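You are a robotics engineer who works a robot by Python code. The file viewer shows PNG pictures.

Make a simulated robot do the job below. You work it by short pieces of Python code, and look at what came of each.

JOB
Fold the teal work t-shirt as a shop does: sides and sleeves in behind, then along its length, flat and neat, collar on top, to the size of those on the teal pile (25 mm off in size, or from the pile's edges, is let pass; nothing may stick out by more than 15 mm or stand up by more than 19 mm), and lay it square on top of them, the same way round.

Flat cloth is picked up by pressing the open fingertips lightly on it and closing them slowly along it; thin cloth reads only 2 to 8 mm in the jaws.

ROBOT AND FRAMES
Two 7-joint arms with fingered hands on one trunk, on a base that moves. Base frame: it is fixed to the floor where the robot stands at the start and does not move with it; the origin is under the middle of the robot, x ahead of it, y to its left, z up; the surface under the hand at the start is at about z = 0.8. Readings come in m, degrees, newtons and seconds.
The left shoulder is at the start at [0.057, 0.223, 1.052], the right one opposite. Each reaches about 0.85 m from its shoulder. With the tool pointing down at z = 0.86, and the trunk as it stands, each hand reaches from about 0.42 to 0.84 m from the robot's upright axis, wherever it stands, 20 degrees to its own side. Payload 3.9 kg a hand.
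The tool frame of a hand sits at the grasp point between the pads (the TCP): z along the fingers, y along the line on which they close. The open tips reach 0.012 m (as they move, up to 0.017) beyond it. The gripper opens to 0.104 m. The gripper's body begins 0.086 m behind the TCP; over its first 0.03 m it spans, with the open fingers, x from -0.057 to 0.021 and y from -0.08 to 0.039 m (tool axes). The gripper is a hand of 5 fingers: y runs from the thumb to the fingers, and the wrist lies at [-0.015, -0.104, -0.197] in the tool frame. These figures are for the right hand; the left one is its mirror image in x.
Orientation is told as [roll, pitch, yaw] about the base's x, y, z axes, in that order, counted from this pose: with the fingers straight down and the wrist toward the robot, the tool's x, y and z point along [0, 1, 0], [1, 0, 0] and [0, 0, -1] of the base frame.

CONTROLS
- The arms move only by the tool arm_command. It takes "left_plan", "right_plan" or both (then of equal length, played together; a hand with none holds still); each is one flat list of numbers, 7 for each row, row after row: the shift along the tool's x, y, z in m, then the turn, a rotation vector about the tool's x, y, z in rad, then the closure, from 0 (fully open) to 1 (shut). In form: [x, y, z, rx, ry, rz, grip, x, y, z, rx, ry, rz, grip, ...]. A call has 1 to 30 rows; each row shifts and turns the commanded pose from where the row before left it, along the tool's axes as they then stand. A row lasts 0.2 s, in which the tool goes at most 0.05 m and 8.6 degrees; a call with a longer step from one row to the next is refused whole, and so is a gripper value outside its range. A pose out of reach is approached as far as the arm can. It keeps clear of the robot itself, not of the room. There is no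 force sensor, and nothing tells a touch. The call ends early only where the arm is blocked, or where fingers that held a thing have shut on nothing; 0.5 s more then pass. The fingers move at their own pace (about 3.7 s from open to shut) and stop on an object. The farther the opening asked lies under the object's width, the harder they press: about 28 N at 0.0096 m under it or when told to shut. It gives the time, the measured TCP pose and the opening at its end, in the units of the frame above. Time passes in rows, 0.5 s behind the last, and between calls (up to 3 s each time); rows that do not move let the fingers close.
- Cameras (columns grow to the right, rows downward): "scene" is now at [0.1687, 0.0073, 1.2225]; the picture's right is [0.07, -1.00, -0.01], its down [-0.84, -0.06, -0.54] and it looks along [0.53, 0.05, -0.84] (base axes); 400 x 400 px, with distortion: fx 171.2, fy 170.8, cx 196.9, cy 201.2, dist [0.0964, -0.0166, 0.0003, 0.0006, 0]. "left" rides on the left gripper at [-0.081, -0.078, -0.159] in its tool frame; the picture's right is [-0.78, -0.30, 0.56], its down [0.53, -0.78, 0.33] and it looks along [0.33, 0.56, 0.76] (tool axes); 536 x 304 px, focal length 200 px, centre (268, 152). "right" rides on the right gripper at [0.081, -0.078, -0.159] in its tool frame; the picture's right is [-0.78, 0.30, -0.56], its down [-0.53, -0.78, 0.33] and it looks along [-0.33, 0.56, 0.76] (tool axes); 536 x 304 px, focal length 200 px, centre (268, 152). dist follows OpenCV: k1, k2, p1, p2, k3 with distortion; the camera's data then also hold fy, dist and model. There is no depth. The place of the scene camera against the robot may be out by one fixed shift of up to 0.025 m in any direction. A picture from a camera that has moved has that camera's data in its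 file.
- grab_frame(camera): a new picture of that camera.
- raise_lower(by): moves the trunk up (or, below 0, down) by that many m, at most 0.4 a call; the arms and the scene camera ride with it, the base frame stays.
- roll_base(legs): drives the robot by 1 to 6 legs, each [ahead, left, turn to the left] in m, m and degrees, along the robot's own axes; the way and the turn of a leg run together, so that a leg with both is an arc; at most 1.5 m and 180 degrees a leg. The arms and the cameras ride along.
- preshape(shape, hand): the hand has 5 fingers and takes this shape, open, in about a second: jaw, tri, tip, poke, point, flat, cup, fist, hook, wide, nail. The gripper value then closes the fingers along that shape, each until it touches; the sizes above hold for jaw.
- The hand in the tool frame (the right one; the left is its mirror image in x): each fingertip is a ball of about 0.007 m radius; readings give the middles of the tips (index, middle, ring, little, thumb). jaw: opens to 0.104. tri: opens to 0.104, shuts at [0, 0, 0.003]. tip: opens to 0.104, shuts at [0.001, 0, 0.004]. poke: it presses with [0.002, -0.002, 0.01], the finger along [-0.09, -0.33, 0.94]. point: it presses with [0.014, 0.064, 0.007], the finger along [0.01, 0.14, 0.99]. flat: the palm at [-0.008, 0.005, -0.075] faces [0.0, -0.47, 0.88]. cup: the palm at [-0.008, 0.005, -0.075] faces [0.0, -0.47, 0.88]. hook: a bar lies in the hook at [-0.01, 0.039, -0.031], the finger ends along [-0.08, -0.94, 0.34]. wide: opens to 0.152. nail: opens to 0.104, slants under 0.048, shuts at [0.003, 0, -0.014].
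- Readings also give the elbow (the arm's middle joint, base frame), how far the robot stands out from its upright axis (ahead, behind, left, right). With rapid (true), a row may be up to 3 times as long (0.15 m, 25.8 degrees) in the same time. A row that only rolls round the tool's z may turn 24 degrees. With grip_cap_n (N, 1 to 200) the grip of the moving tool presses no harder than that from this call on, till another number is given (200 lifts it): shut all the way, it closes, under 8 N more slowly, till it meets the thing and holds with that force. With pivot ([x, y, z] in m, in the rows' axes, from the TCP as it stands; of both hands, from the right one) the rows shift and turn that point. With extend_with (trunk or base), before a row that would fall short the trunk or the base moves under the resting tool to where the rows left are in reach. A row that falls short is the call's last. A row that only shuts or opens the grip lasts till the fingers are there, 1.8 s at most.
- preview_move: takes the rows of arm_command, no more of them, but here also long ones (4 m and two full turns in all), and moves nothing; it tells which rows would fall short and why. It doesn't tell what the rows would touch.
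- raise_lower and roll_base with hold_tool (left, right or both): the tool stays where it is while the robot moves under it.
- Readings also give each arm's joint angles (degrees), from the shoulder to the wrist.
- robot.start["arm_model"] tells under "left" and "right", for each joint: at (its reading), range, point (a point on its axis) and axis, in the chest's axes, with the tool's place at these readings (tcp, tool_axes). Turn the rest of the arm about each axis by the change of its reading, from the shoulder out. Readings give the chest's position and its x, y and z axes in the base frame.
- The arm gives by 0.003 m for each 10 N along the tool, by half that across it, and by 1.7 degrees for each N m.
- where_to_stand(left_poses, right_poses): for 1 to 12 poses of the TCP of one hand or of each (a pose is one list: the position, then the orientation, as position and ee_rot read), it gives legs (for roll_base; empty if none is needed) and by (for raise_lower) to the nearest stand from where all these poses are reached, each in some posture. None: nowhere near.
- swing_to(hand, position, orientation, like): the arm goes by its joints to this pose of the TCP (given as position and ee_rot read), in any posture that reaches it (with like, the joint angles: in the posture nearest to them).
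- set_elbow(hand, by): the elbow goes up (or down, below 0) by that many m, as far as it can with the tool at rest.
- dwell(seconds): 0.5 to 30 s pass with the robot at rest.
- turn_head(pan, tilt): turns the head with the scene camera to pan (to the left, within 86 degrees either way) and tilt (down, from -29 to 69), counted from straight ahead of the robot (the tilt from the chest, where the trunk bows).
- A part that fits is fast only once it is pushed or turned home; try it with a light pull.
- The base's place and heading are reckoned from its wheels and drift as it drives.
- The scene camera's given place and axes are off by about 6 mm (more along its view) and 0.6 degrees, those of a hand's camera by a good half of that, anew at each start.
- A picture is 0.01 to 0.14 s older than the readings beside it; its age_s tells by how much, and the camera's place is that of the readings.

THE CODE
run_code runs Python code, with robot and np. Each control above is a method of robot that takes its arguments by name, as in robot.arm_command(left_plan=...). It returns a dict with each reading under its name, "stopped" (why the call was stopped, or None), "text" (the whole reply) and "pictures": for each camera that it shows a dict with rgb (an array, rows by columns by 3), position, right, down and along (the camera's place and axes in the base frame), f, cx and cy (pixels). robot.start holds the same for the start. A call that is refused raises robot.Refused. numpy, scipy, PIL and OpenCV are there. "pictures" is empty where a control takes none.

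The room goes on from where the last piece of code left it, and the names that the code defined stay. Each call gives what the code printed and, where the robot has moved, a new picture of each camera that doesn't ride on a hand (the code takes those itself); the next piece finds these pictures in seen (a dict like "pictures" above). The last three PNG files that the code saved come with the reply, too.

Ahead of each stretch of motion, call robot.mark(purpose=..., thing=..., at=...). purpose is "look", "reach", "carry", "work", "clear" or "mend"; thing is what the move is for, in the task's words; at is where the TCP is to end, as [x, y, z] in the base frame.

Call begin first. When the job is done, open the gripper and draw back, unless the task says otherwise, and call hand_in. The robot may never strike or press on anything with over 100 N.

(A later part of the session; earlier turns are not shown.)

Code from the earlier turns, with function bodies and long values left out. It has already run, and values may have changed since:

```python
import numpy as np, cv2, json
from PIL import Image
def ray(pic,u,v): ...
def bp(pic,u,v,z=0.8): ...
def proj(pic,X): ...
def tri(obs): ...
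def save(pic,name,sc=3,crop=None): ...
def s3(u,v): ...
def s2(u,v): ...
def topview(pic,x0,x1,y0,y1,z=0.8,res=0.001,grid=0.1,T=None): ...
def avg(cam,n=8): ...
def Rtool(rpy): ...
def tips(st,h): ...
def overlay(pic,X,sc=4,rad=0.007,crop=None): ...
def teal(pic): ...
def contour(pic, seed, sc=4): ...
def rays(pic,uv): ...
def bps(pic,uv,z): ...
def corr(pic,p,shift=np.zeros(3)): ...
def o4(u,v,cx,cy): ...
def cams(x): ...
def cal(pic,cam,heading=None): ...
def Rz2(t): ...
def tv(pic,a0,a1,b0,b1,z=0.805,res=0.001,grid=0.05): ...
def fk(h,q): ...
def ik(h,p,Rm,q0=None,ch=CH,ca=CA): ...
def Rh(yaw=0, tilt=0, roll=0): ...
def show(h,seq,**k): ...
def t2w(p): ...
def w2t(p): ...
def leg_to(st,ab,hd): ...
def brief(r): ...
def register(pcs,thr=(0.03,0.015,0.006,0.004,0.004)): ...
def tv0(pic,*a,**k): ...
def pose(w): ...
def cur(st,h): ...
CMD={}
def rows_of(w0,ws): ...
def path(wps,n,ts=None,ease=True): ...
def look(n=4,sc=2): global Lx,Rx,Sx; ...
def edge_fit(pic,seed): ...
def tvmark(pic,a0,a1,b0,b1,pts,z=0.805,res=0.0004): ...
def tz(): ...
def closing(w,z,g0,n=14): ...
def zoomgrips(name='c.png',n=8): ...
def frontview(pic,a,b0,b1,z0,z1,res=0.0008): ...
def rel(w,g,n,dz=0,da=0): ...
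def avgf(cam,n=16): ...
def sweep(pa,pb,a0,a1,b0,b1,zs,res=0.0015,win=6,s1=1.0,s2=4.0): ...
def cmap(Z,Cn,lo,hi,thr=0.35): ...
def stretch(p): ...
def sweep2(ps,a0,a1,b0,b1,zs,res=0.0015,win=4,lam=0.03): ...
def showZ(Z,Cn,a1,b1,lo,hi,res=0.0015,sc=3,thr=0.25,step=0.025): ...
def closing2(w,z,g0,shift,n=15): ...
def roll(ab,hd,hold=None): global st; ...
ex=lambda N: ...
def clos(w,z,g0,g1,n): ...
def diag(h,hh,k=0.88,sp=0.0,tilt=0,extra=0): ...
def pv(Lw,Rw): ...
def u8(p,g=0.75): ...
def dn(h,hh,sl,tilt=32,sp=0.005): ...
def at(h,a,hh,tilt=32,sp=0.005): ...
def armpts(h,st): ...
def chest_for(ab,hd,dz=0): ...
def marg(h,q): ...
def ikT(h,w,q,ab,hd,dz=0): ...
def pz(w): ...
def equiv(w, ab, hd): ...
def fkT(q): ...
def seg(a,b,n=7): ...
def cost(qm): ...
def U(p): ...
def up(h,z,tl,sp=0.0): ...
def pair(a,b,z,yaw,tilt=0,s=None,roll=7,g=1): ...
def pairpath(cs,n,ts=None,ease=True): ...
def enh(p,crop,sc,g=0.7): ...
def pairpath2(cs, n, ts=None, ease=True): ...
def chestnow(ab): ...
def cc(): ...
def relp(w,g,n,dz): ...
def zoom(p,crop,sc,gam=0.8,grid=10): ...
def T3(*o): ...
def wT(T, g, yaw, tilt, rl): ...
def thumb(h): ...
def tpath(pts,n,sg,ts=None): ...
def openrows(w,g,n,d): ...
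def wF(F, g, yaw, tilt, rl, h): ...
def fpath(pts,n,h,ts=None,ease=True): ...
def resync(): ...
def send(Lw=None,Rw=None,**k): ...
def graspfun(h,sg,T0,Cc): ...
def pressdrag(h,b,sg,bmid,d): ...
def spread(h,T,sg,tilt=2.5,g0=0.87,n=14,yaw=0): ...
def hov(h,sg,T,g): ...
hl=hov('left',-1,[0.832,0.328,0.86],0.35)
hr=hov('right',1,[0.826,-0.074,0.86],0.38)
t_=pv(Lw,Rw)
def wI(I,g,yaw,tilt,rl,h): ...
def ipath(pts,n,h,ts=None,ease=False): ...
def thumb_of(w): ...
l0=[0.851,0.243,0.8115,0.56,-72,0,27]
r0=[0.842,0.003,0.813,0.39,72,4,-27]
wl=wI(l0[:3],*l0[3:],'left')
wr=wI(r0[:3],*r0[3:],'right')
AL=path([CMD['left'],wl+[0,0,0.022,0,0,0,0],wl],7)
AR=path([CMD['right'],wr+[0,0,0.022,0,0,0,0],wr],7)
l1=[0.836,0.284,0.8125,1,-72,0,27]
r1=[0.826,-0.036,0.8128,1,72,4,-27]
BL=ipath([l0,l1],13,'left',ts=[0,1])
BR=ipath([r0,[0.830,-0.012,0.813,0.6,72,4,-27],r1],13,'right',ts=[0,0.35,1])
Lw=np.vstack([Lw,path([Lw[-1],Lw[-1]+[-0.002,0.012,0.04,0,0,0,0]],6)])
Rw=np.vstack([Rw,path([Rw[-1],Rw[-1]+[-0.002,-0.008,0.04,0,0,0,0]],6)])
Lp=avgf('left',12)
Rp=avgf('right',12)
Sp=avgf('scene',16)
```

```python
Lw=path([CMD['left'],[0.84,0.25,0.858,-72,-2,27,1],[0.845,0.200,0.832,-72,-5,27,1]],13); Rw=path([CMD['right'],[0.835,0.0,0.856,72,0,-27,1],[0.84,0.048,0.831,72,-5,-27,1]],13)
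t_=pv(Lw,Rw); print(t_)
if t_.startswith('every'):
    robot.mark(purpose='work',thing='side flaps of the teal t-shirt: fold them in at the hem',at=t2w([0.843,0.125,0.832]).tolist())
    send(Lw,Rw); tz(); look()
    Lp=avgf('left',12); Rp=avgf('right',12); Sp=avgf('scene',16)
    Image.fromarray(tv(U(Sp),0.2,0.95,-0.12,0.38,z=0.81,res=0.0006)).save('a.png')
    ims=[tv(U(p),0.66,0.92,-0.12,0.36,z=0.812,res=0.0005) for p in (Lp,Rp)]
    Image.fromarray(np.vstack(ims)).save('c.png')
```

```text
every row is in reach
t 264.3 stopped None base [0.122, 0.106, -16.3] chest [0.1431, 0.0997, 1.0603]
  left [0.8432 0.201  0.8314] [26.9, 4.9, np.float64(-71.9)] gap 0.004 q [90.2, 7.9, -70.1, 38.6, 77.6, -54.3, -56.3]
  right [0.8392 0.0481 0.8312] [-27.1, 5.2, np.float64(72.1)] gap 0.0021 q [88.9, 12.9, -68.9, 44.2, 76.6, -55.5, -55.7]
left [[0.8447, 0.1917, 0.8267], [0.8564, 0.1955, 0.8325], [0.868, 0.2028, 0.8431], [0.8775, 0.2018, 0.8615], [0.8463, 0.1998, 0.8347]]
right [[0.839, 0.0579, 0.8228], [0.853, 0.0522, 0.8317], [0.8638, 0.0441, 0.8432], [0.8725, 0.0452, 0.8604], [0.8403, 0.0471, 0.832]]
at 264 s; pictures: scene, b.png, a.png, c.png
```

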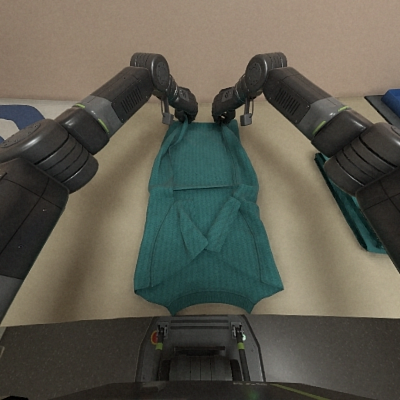

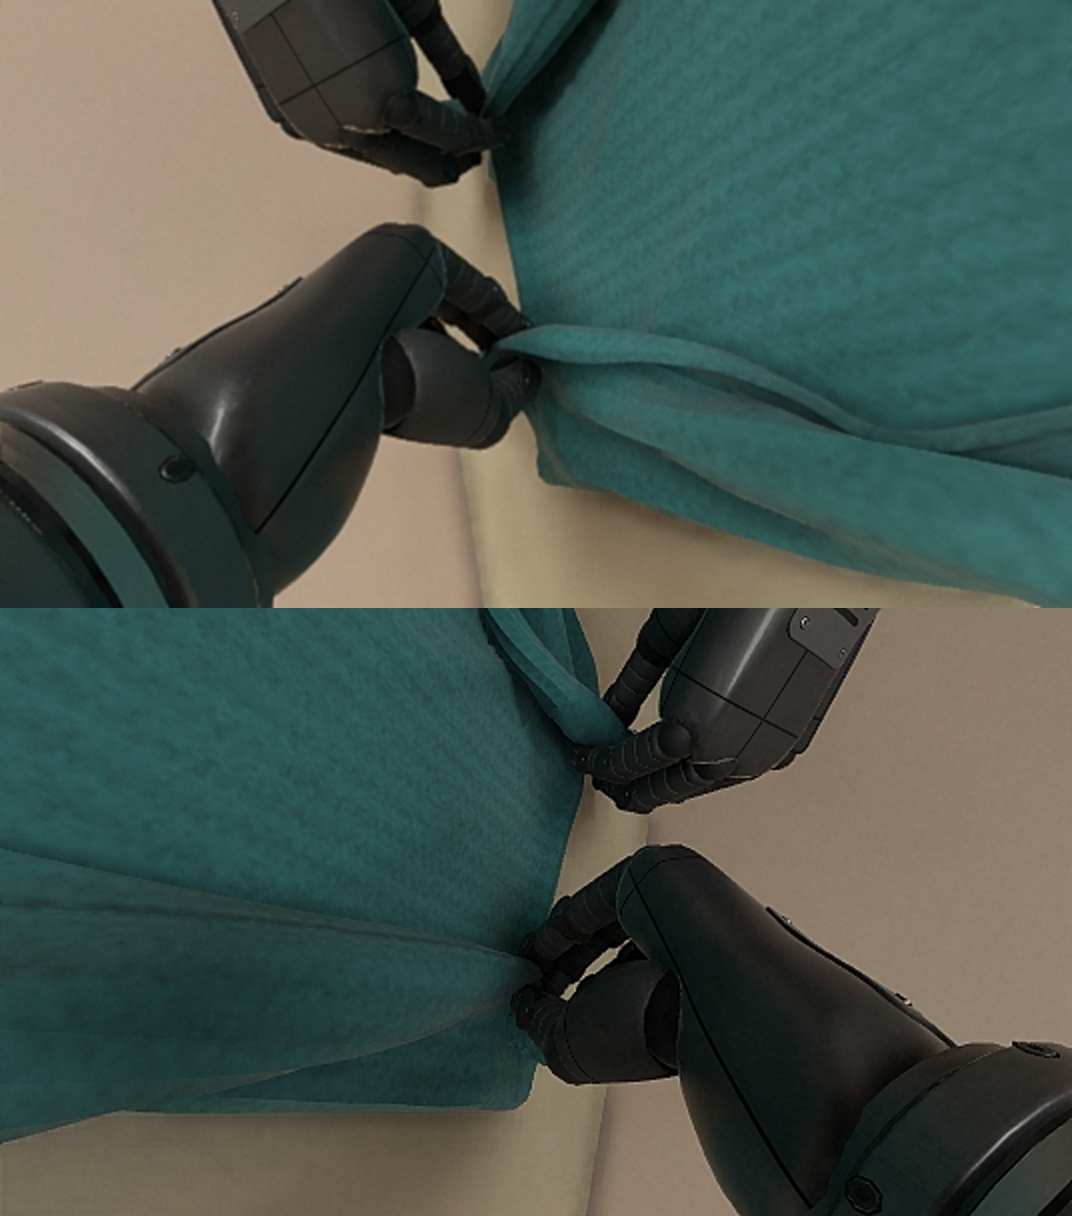

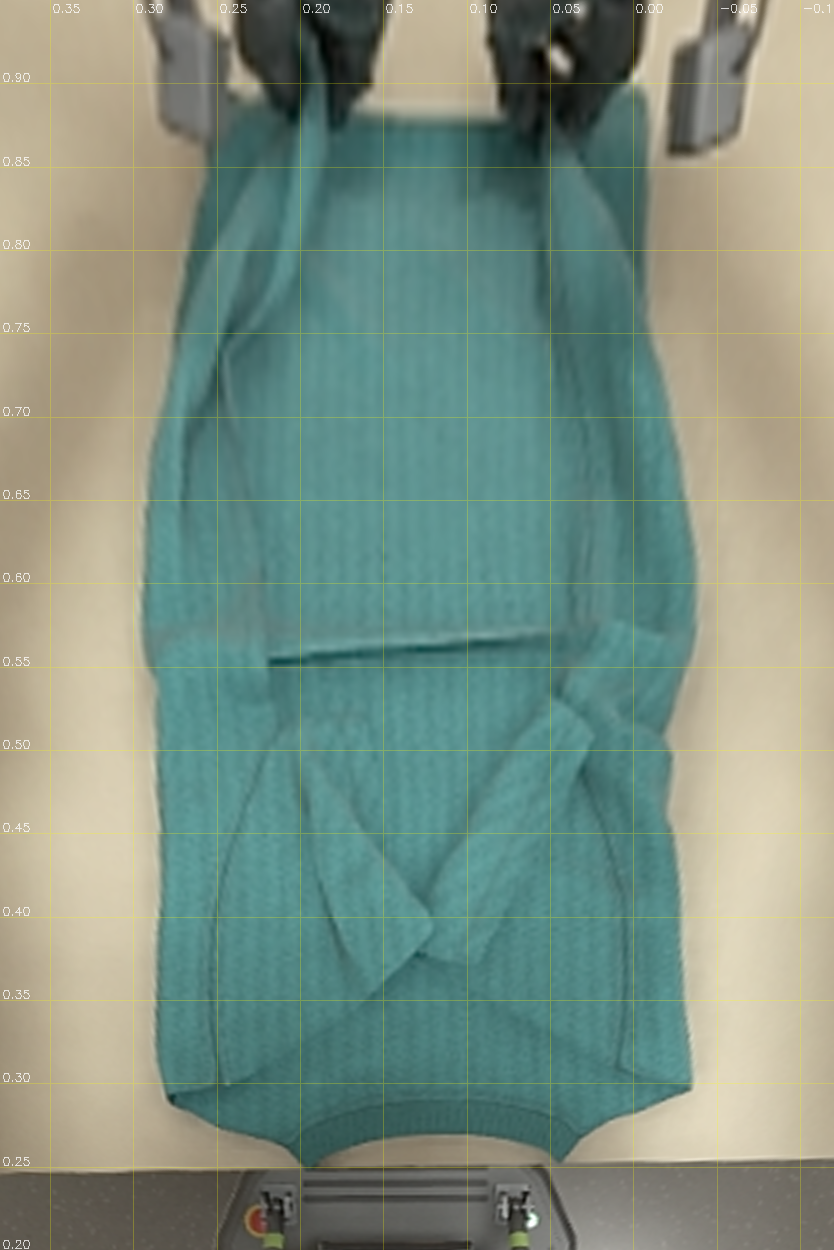

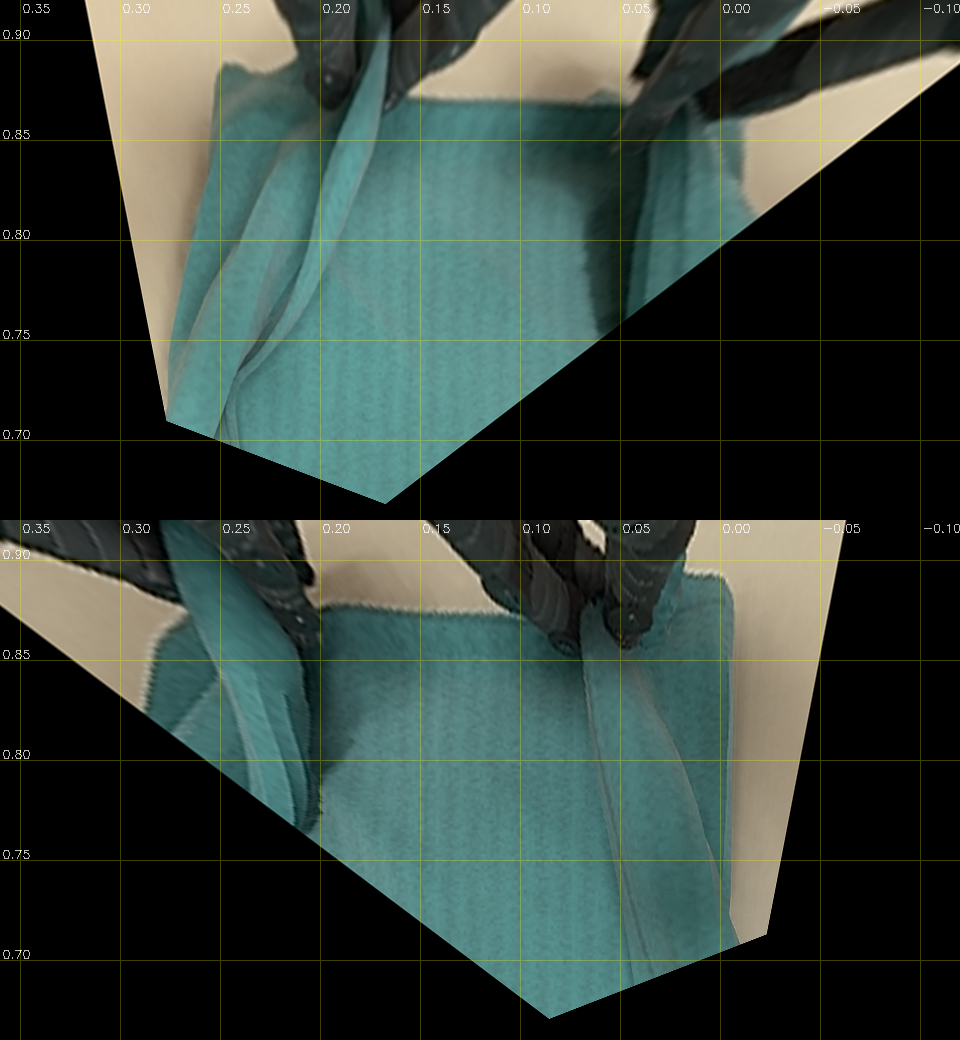

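```python
Lw=path([CMD['left'],[0.865,0.197,0.847,-70,-3,34,1],[0.893,0.196,0.845,-68,0,40,1]],10); Rw=path([CMD['right'],[0.86,0.053,0.846,70,-3,-34,1],[0.888,0.055,0.844,68,0,-40,1]],10)
t_=pv(Lw,Rw); print(t_)
if t_.startswith('every'):
    robot.mark(purpose='work',thing='side flaps of the teal t-shirt: draw them straight',at=t2w([0.89,0.125,0.845]).tolist())
    send(Lw,Rw); look()
    Lp=avgf('left',12); Rp=avgf('right',12); Sp=avgf('scene',16)
    Image.fromarray(tv(U(Sp),0.2,0.98,-0.12,0.38,z=0.81,res=0.0006)).save('a.png')
```

```text
every row is in reach
t 266.9 stopped None base [0.122, 0.106, -16.3] chest [0.1433, 0.0994, 1.0599]
  left [0.8914 0.1966 0.8443] [39.9, 0.0, np.float64(-68.3)] gap 0.004 q [90.3, 5.8, -73.7, 35.1, 72.5, -38.9, -54.6]
  right [0.8879 0.0541 0.8443] [-40.0, 0.1, np.float64(68.2)] gap 0.0021 q [88.9, 10.8, -72.1, 41.2, 70.1, -40.1, -53.0]
at 267 s; pictures: scene, b.png, a.png
```

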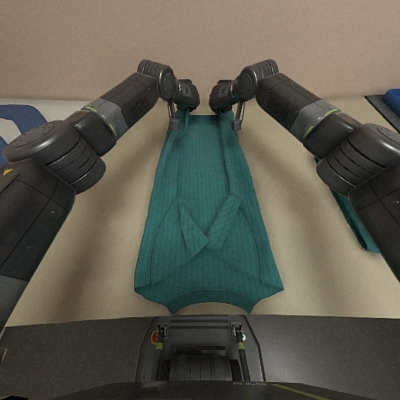

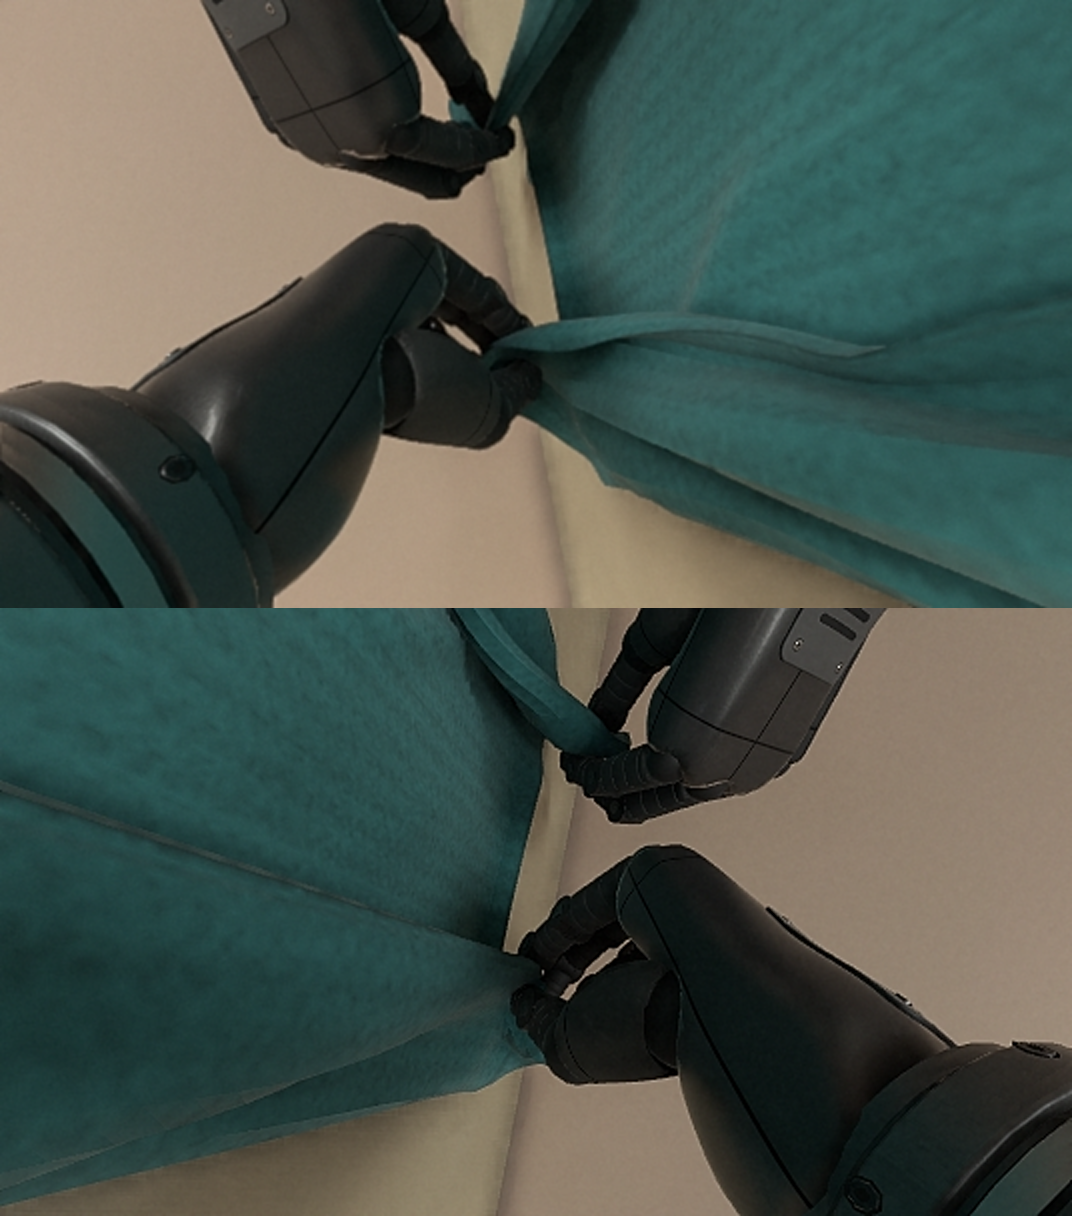

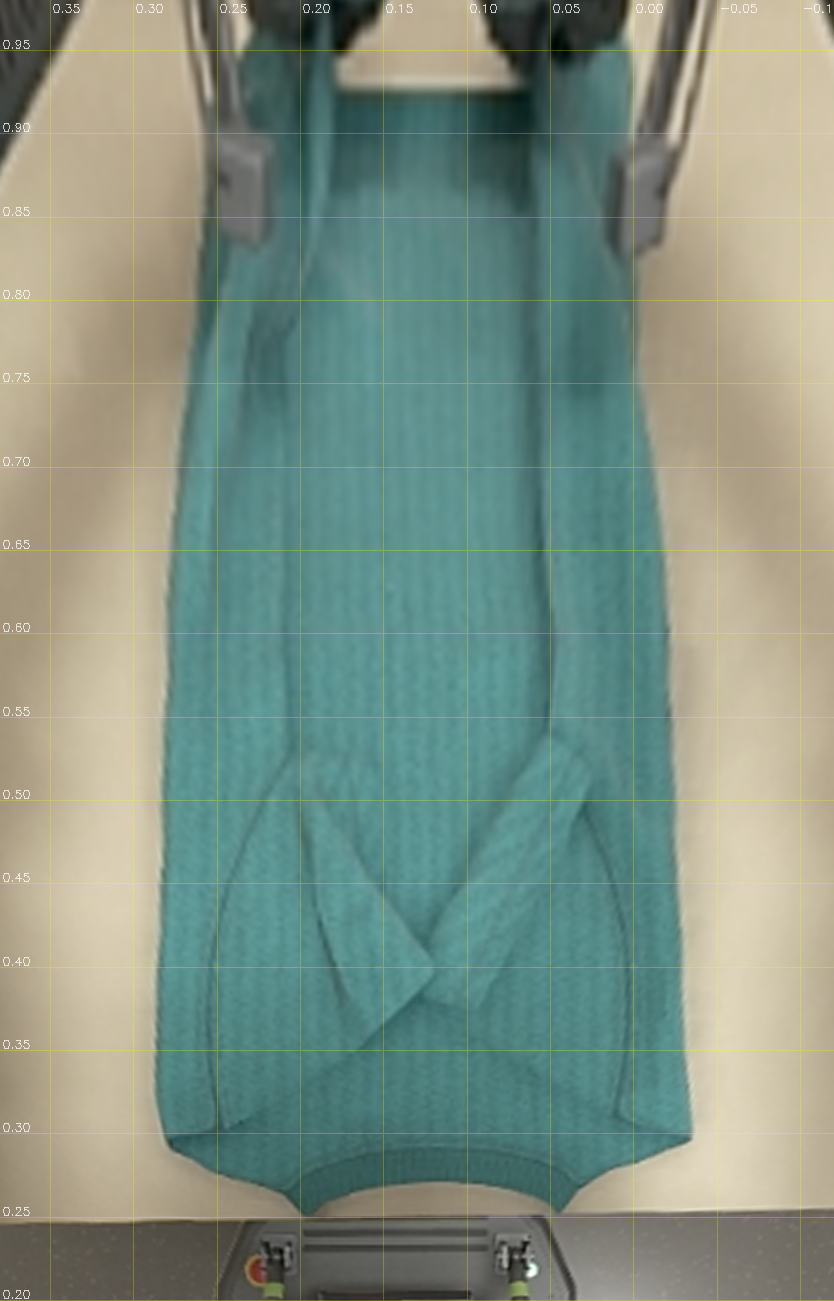

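```python
L0_=path([CMD['left'],[0.899,0.193,0.823,-68,0,40,1]],5); R0_=path([CMD['right'],[0.896,0.056,0.824,68,0,-40,1]],5)
L1=openrows(L0_[-1],0.65,6,[0,0.004,0.003]); R1=openrows(R0_[-1],0.65,6,[0,-0.004,0.003])
L2=path([L1[-1],[0.893,0.197,0.865,-66,0,38,0.65],[0.85,0.225,0.905,-58,0,28,0.65]],9); R2=path([R1[-1],[0.89,0.052,0.865,66,0,-38,0.65],[0.85,0.025,0.905,58,0,-28,0.65]],9)
Lw=np.vstack([L0_,L1,L2]); Rw=np.vstack([R0_,R1,R2])
t_=pv(Lw,Rw); print(t_)
if t_.startswith('every'):
    robot.mark(purpose='clear',thing='side flaps of the teal t-shirt at the hem',at=t2w([0.85,0.125,0.905]).tolist())
    send(Lw,Rw); look()
    Lp=avgf('left',16); Rp=avgf('right',16); Sp=avgf('scene',16)
    Image.fromarray(tv(U(Sp),0.2,0.98,-0.12,0.38,z=0.81,res=0.0006)).save('a.png')
    ims=[tv(U(p),0.70,0.98,-0.12,0.36,z=0.812,res=0.0005) for p in (Lp,Rp)]
    Image.fromarray(np.vstack(ims)).save('c.png')
```

```text
every row is in reach
t 272.3 stopped None base [0.122, 0.106, -16.3] chest [0.143, 0.0997, 1.0602]
  left [0.8476 0.2257 0.9042] [28.0, 0.0, np.float64(-58.0)] gap 0.0365 q [96.6, 14.5, -75.2, 50.1, 71.7, -54.2, -31.6]
  right [0.8493 0.0247 0.9052] [-28.0, -0.1, np.float64(58.2)] gap 0.0363 q [95.1, 17.4, -71.5, 51.4, 70.8, -55.7, -34.4]
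at 272 s; pictures: scene, b.png, a.png, c.png
```

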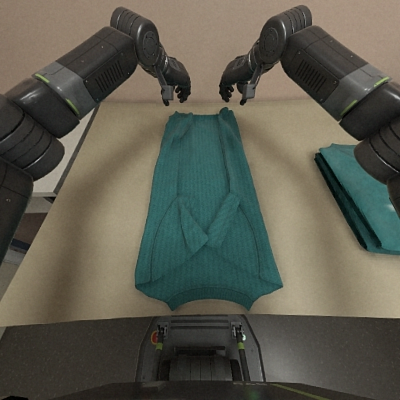

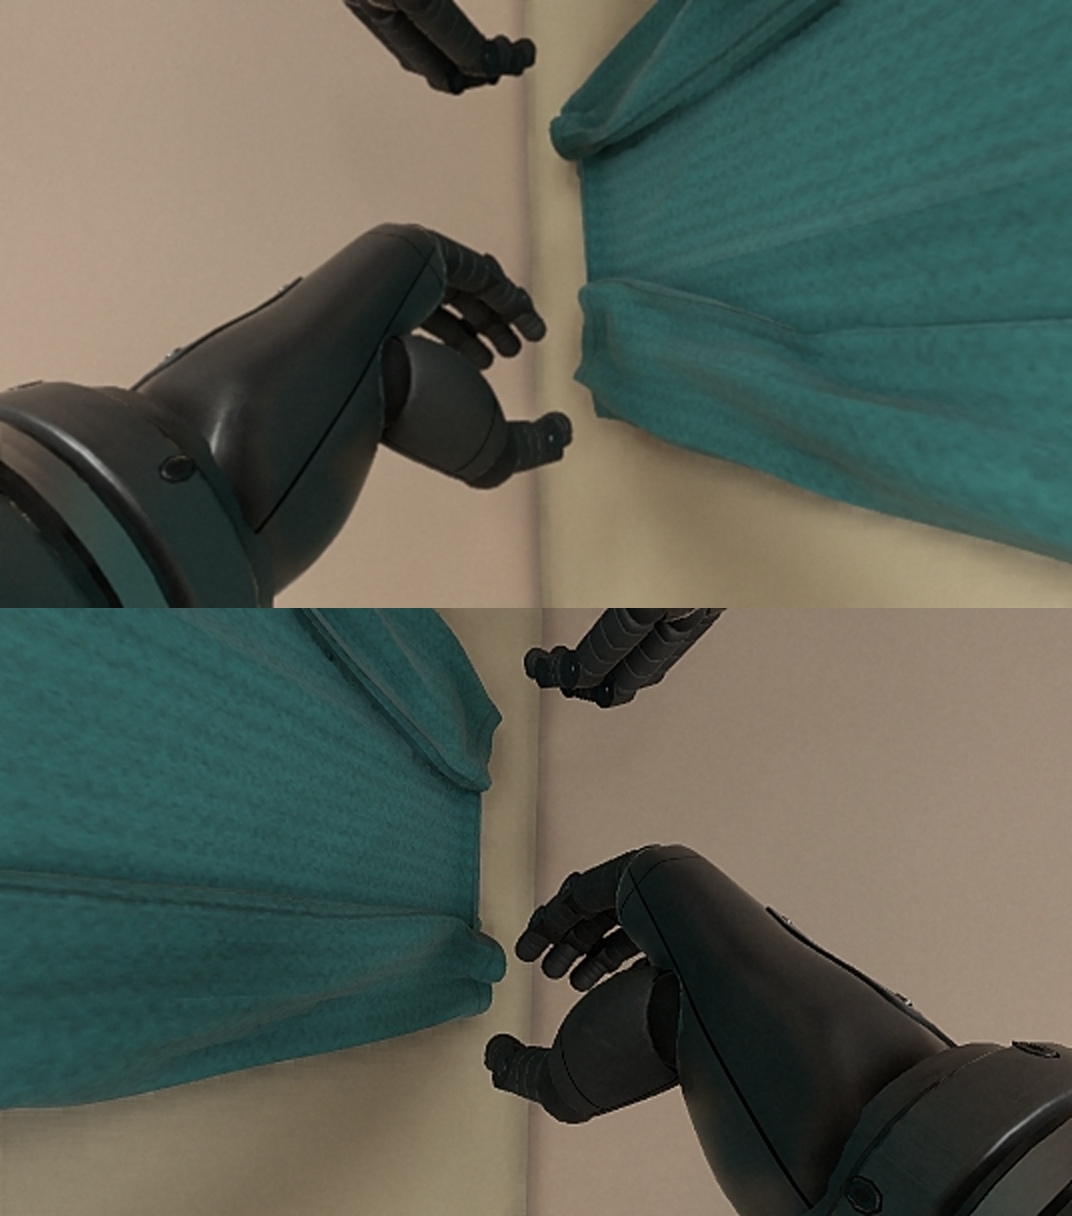

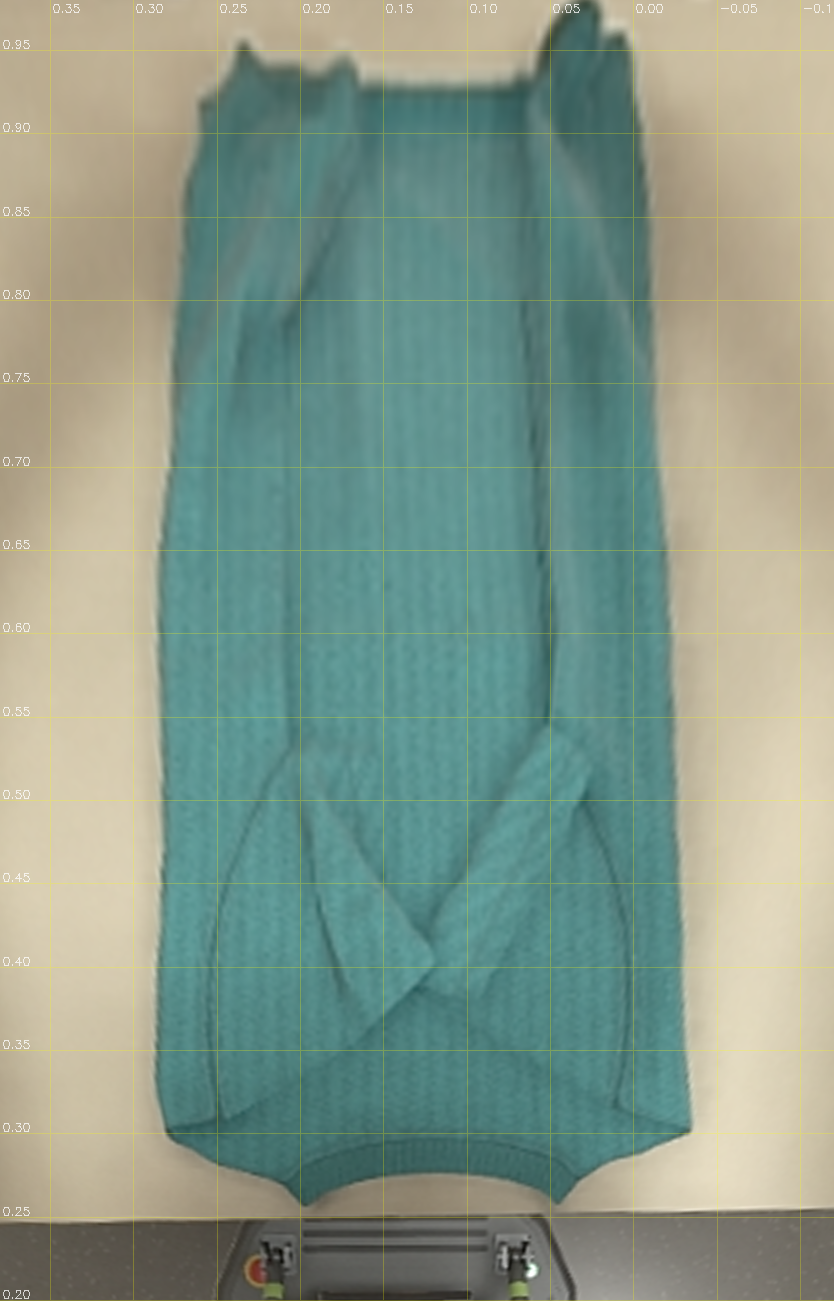

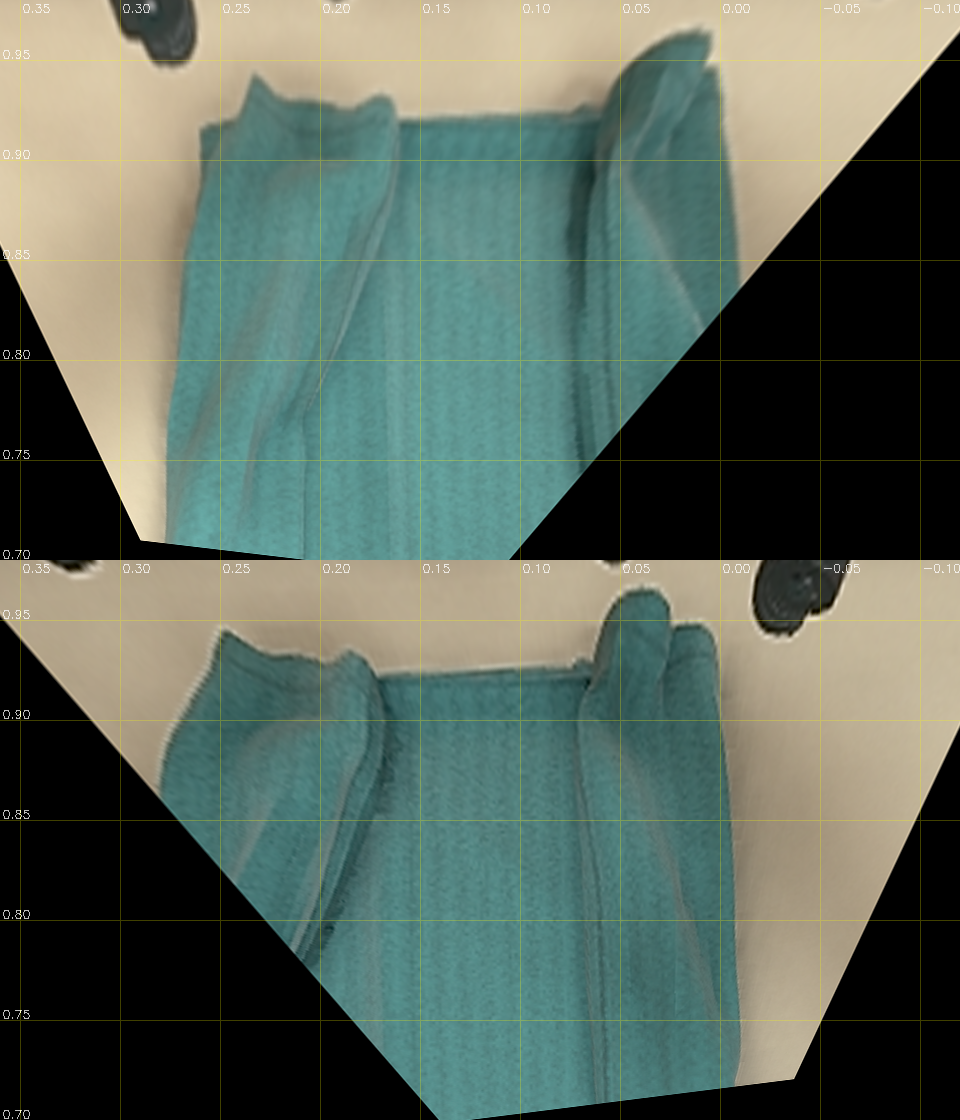

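```python
zs=np.arange(0.795,0.85,0.001)
Z,Cn=sweep2([Lp,Rp],0.72,0.98,-0.03,0.29,zs,res=0.001,win=3,lam=0.01)
Image.fromarray(showZ(Z,Cn,0.98,0.29,0.80,0.84,res=0.001,sc=3,step=0.02)).save('a.png')
Image.fromarray(np.hstack([zoom(Lp,(255,20,385,240),5,0.7),zoom(Rp,(150,20,280,240),5,0.6)])).save('b.png')
```

```text
at 272 s; pictures: a.png, b.png
```

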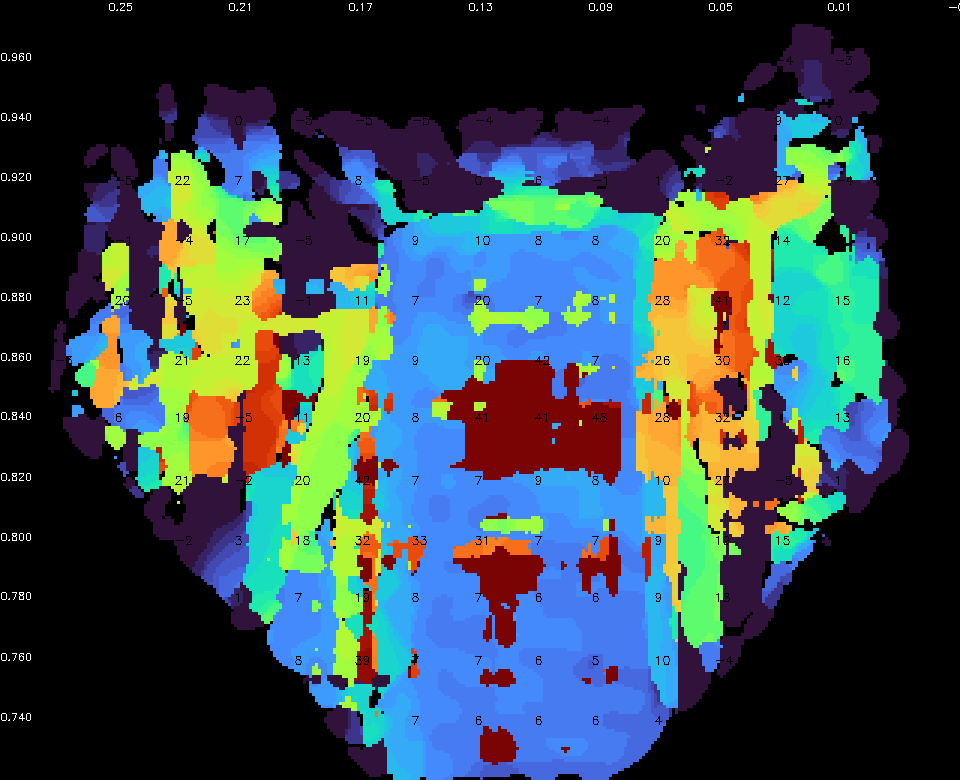

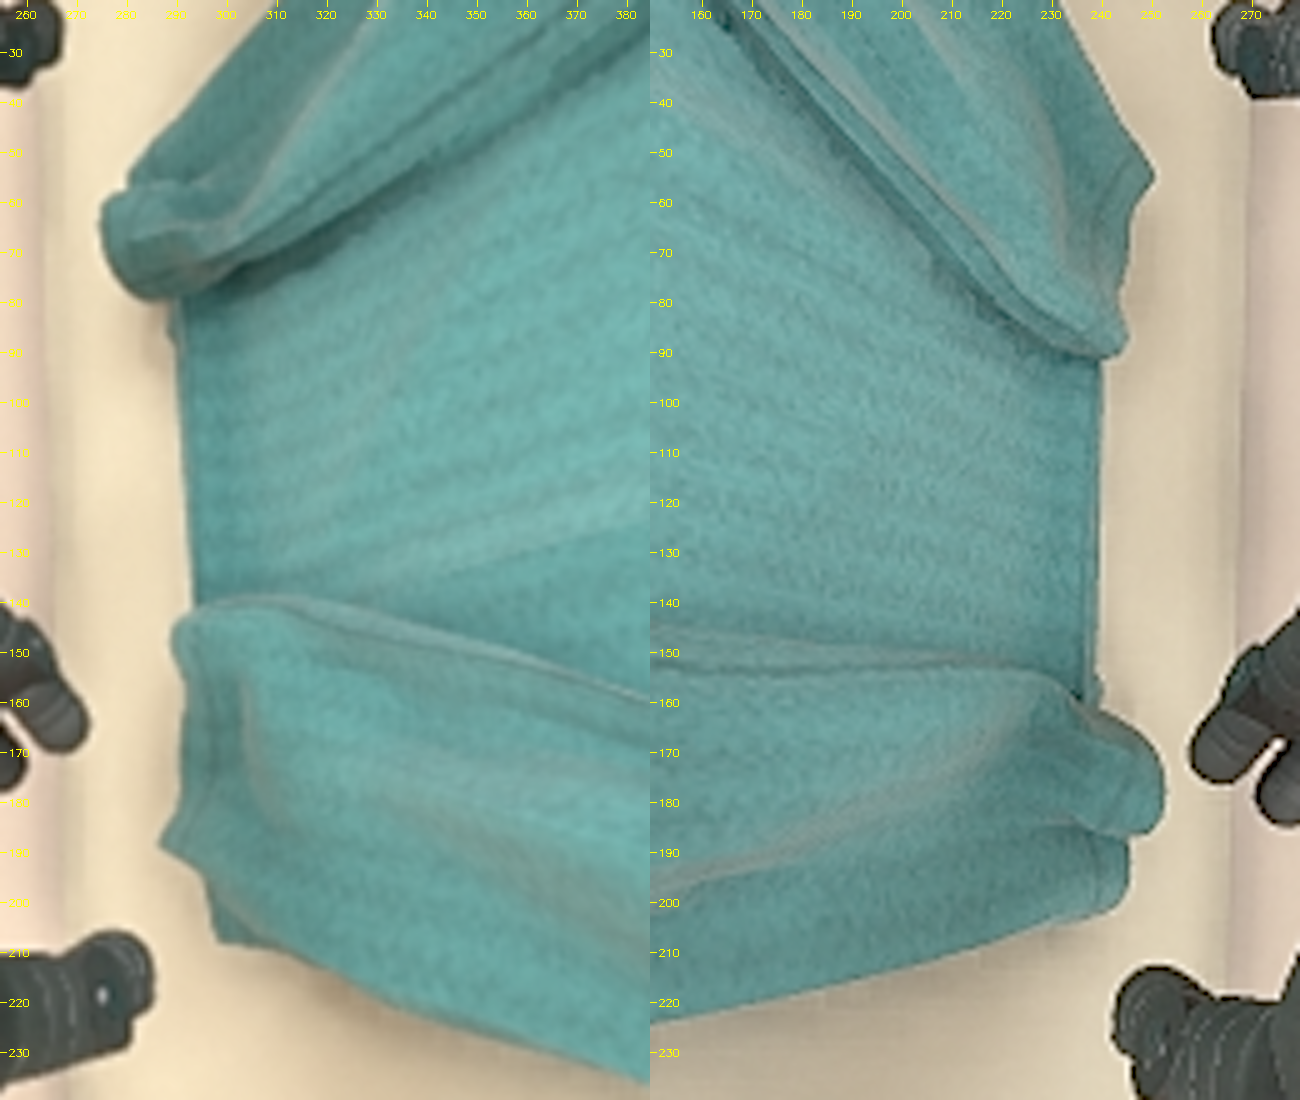

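```python
robot.mark(purpose='reach',thing='sleeves of the teal t-shirt',at=t2w([0.44,0.16,0.87]).tolist())
roll([-0.09,0.135],0.3)
hl=[0.425,0.165,0.875,-53,0,0,0.55]; hr=[0.46,-0.01,0.905,50,0,0,0.55]
Lw=path([CMD['left'],(CMD['left']+hl)/2+[0,0.005,0.008,0,0,0,0],hl],12); Rw=path([CMD['right'],(CMD['right']+hr)/2,hr],12)
t_=pv(Lw,Rw); print(t_)
if t_.startswith('every'):
    send(Lw,Rw); tz(); look()
    Lp=avgf('left',16); Rp=avgf('right',16); Sp=avgf('scene',16)
    ims=[tv(U(p),0.26,0.62,-0.06,0.32,z=0.815,res=0.0006) for p in (Lp,Rp)]
    Image.fromarray(np.hstack(ims)).save('c.png')
```

```text
t 274.4 stopped None base [-0.0474, 0.1533, -15.8] chest [-0.0261, 0.1469, 1.0602]
  left [0.6718 0.2277 0.9039] [28.0, 0.0, np.float64(-57.7)] gap 0.0365 q [96.6, 14.3, -75.2, 49.8, 71.7, -54.2, -31.8]
  right [0.6745 0.0268 0.9049] [-28.0, 0.0, np.float64(58.6)] gap 0.0363 q [95.1, 17.4, -71.5, 51.4, 70.8, -55.7, -34.5]
every row is in reach
t 278.0 stopped None base [-0.0473, 0.1534, -15.8] chest [-0.0276, 0.1469, 1.0598]
  left [0.4239 0.1646 0.8758] [0.0, 0.2, np.float64(-52.7)] gap 0.046 q [88.8, 33.1, -72.7, 104.1, 73.9, -67.7, 16.5]
  right [ 0.4601 -0.0098  0.9048] [0.1, 0.0, np.float64(50.0)] gap 0.046 q [87.2, 46.4, -64.1, 99.7, 83.6, -71.0, 1.1]
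left [[0.4379, 0.1374, 0.8715], [0.451, 0.1473, 0.8723], [0.4645, 0.1583, 0.8764], [0.4778, 0.165, 0.888], [0.4053, 0.1897, 0.8726]]
right [[0.475, 0.0173, 0.9011], [0.488, 0.006, 0.9007], [0.4999, -0.0035, 0.9051], [0.5134, -0.0115, 0.9168], [0.4407, -0.0336, 0.9024]]
at 278 s; pictures: scene, a.png, b.png, c.png
```

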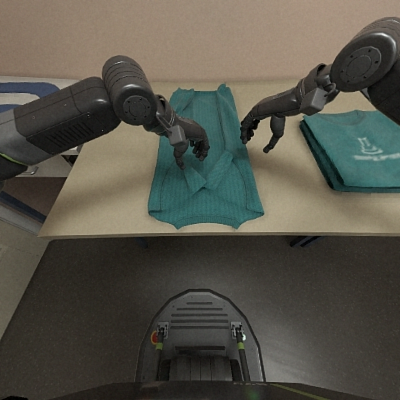

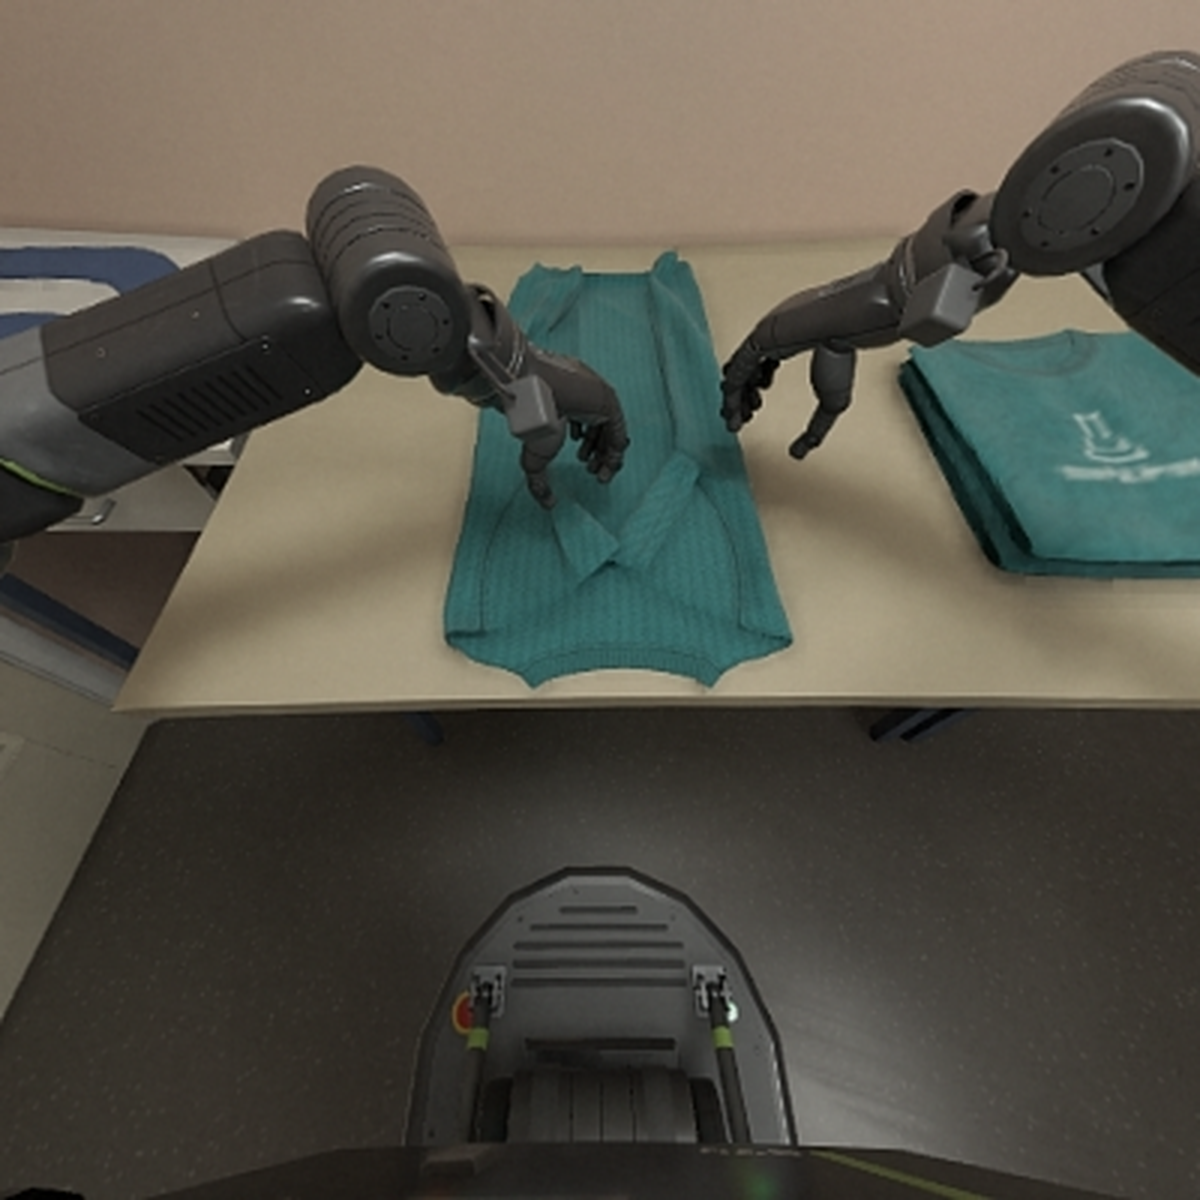

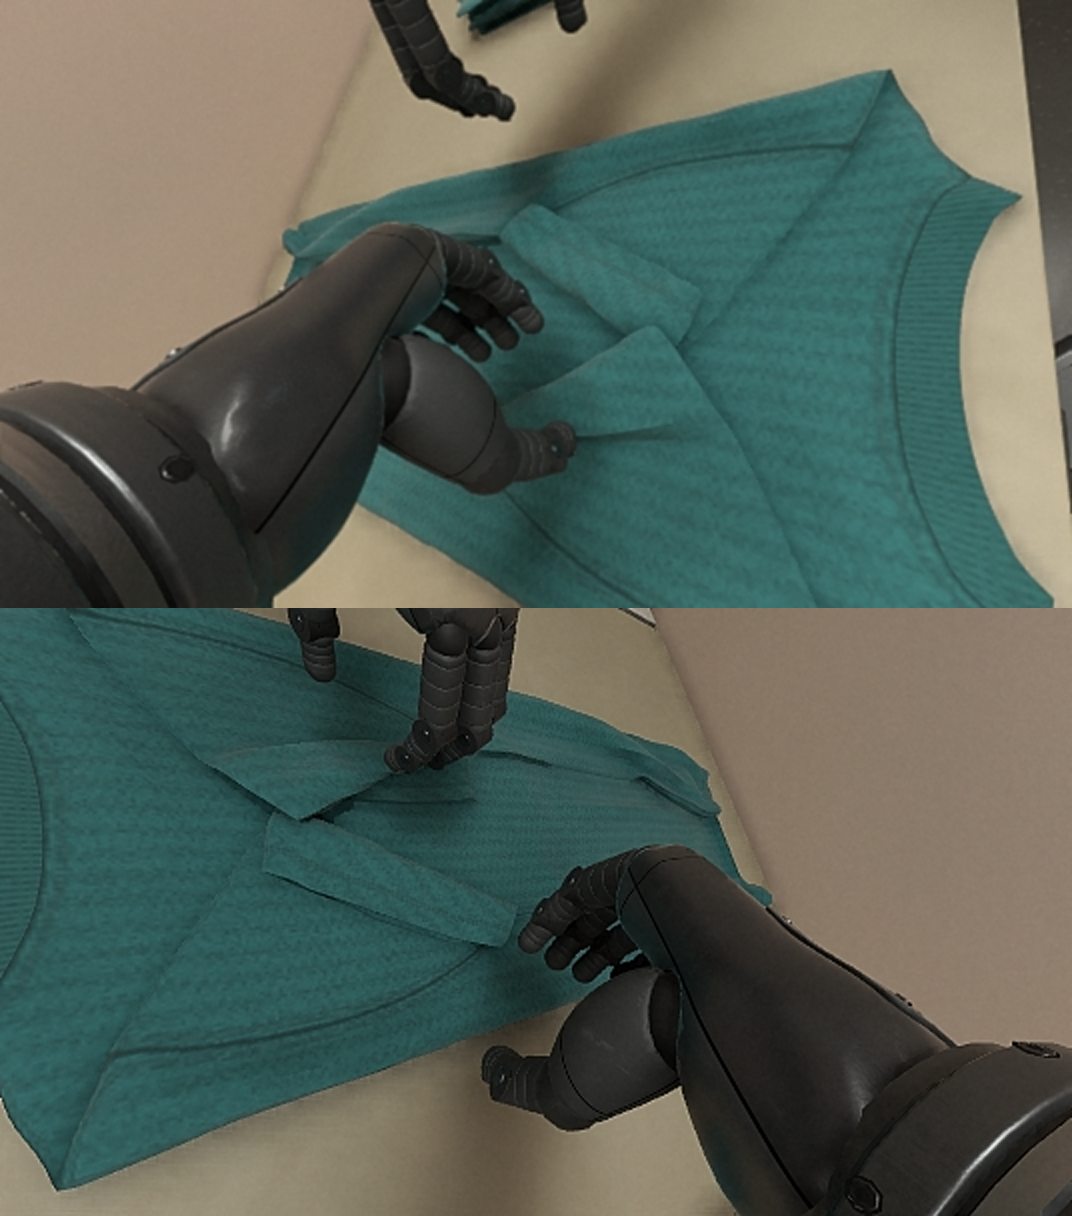

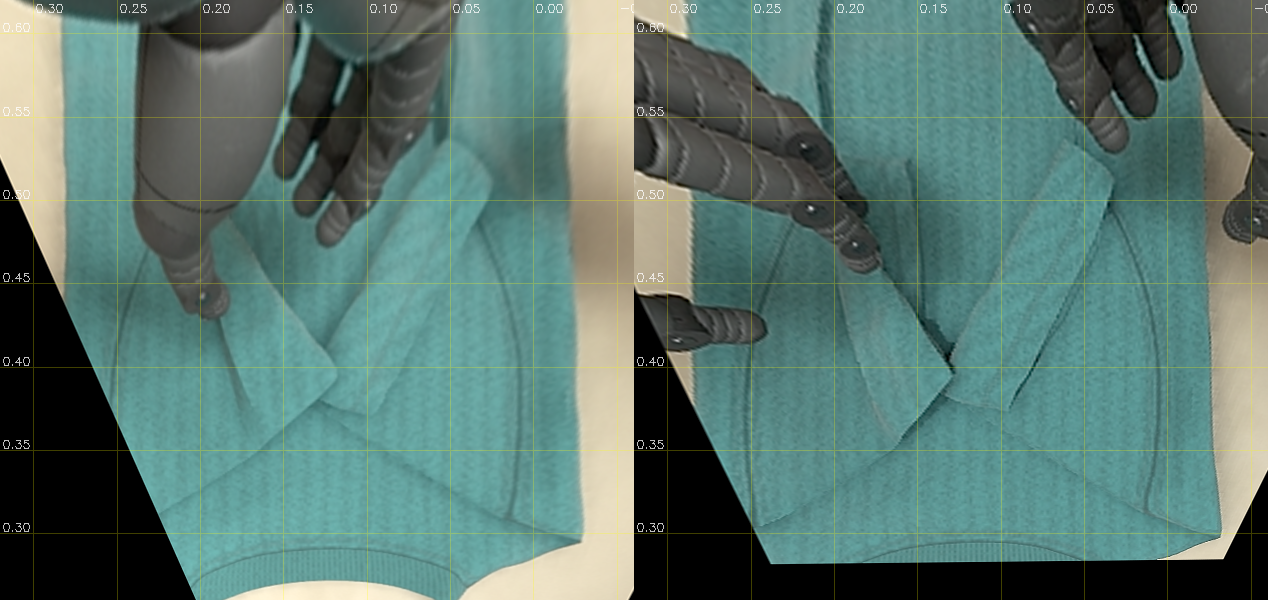

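```python
l0=[0.436,0.133,0.8195,0.66,-53,0,0]; l1=[0.420,0.154,0.8195,1,-53,0,0]
wl=wI(l0[:3],*l0[3:],'left')
AL=path([CMD['left'],wl+[0,0,0.022,0,0,0,0],wl],7); BL=ipath([l0,l1],10,'left',ts=[0,1])
print(thumb_of(wl).round(4),thumb_of(BL[-1]).round(4))
Lw=np.vstack([AL,BL,[BL[-1]]*3]); Lw=np.vstack([Lw,path([Lw[-1],[0.418,0.185,0.895,-53,0,0,1]],8)])
robot.mark(purpose='work',thing='left sleeve of the teal t-shirt: pinch and lift',at=t2w([0.418,0.185,0.895]).tolist())
send(Lw,None); tz(); look()
Sp=avgf('scene',16); Image.fromarray(zoom(Sp,(135,120,275,240),8)).save('a.png')
```

```text
[0.4105 0.1768 0.8205] [0.4158 0.1696 0.8205]
t 284.9 stopped None base [-0.0473, 0.1534, -15.8] chest [-0.0279, 0.1472, 1.0606]
  left [0.4166 0.1851 0.8958] [0.0, 0.1, np.float64(-52.7)] gap 0.0 q [90.0, 36.5, -70.7, 106.5, 76.9, -69.4, 15.4]
  right [ 0.4601 -0.0098  0.905 ] [0.1, 0.0, np.float64(50.0)] gap 0.046 q [87.1, 46.4, -64.2, 99.7, 83.5, -70.9, 1.0]
left [[0.419, 0.1717, 0.8911], [0.4278, 0.1867, 0.893], [0.4389, 0.2015, 0.8961], [0.4514, 0.208, 0.9081], [0.4124, 0.1845, 0.8952]]
right [[0.475, 0.0173, 0.9013], [0.488, 0.006, 0.9009], [0.4999, -0.0035, 0.9053], [0.5134, -0.0115, 0.917], [0.4407, -0.0336, 0.9026]]
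at 285 s; pictures: scene, b.png, a.png
```

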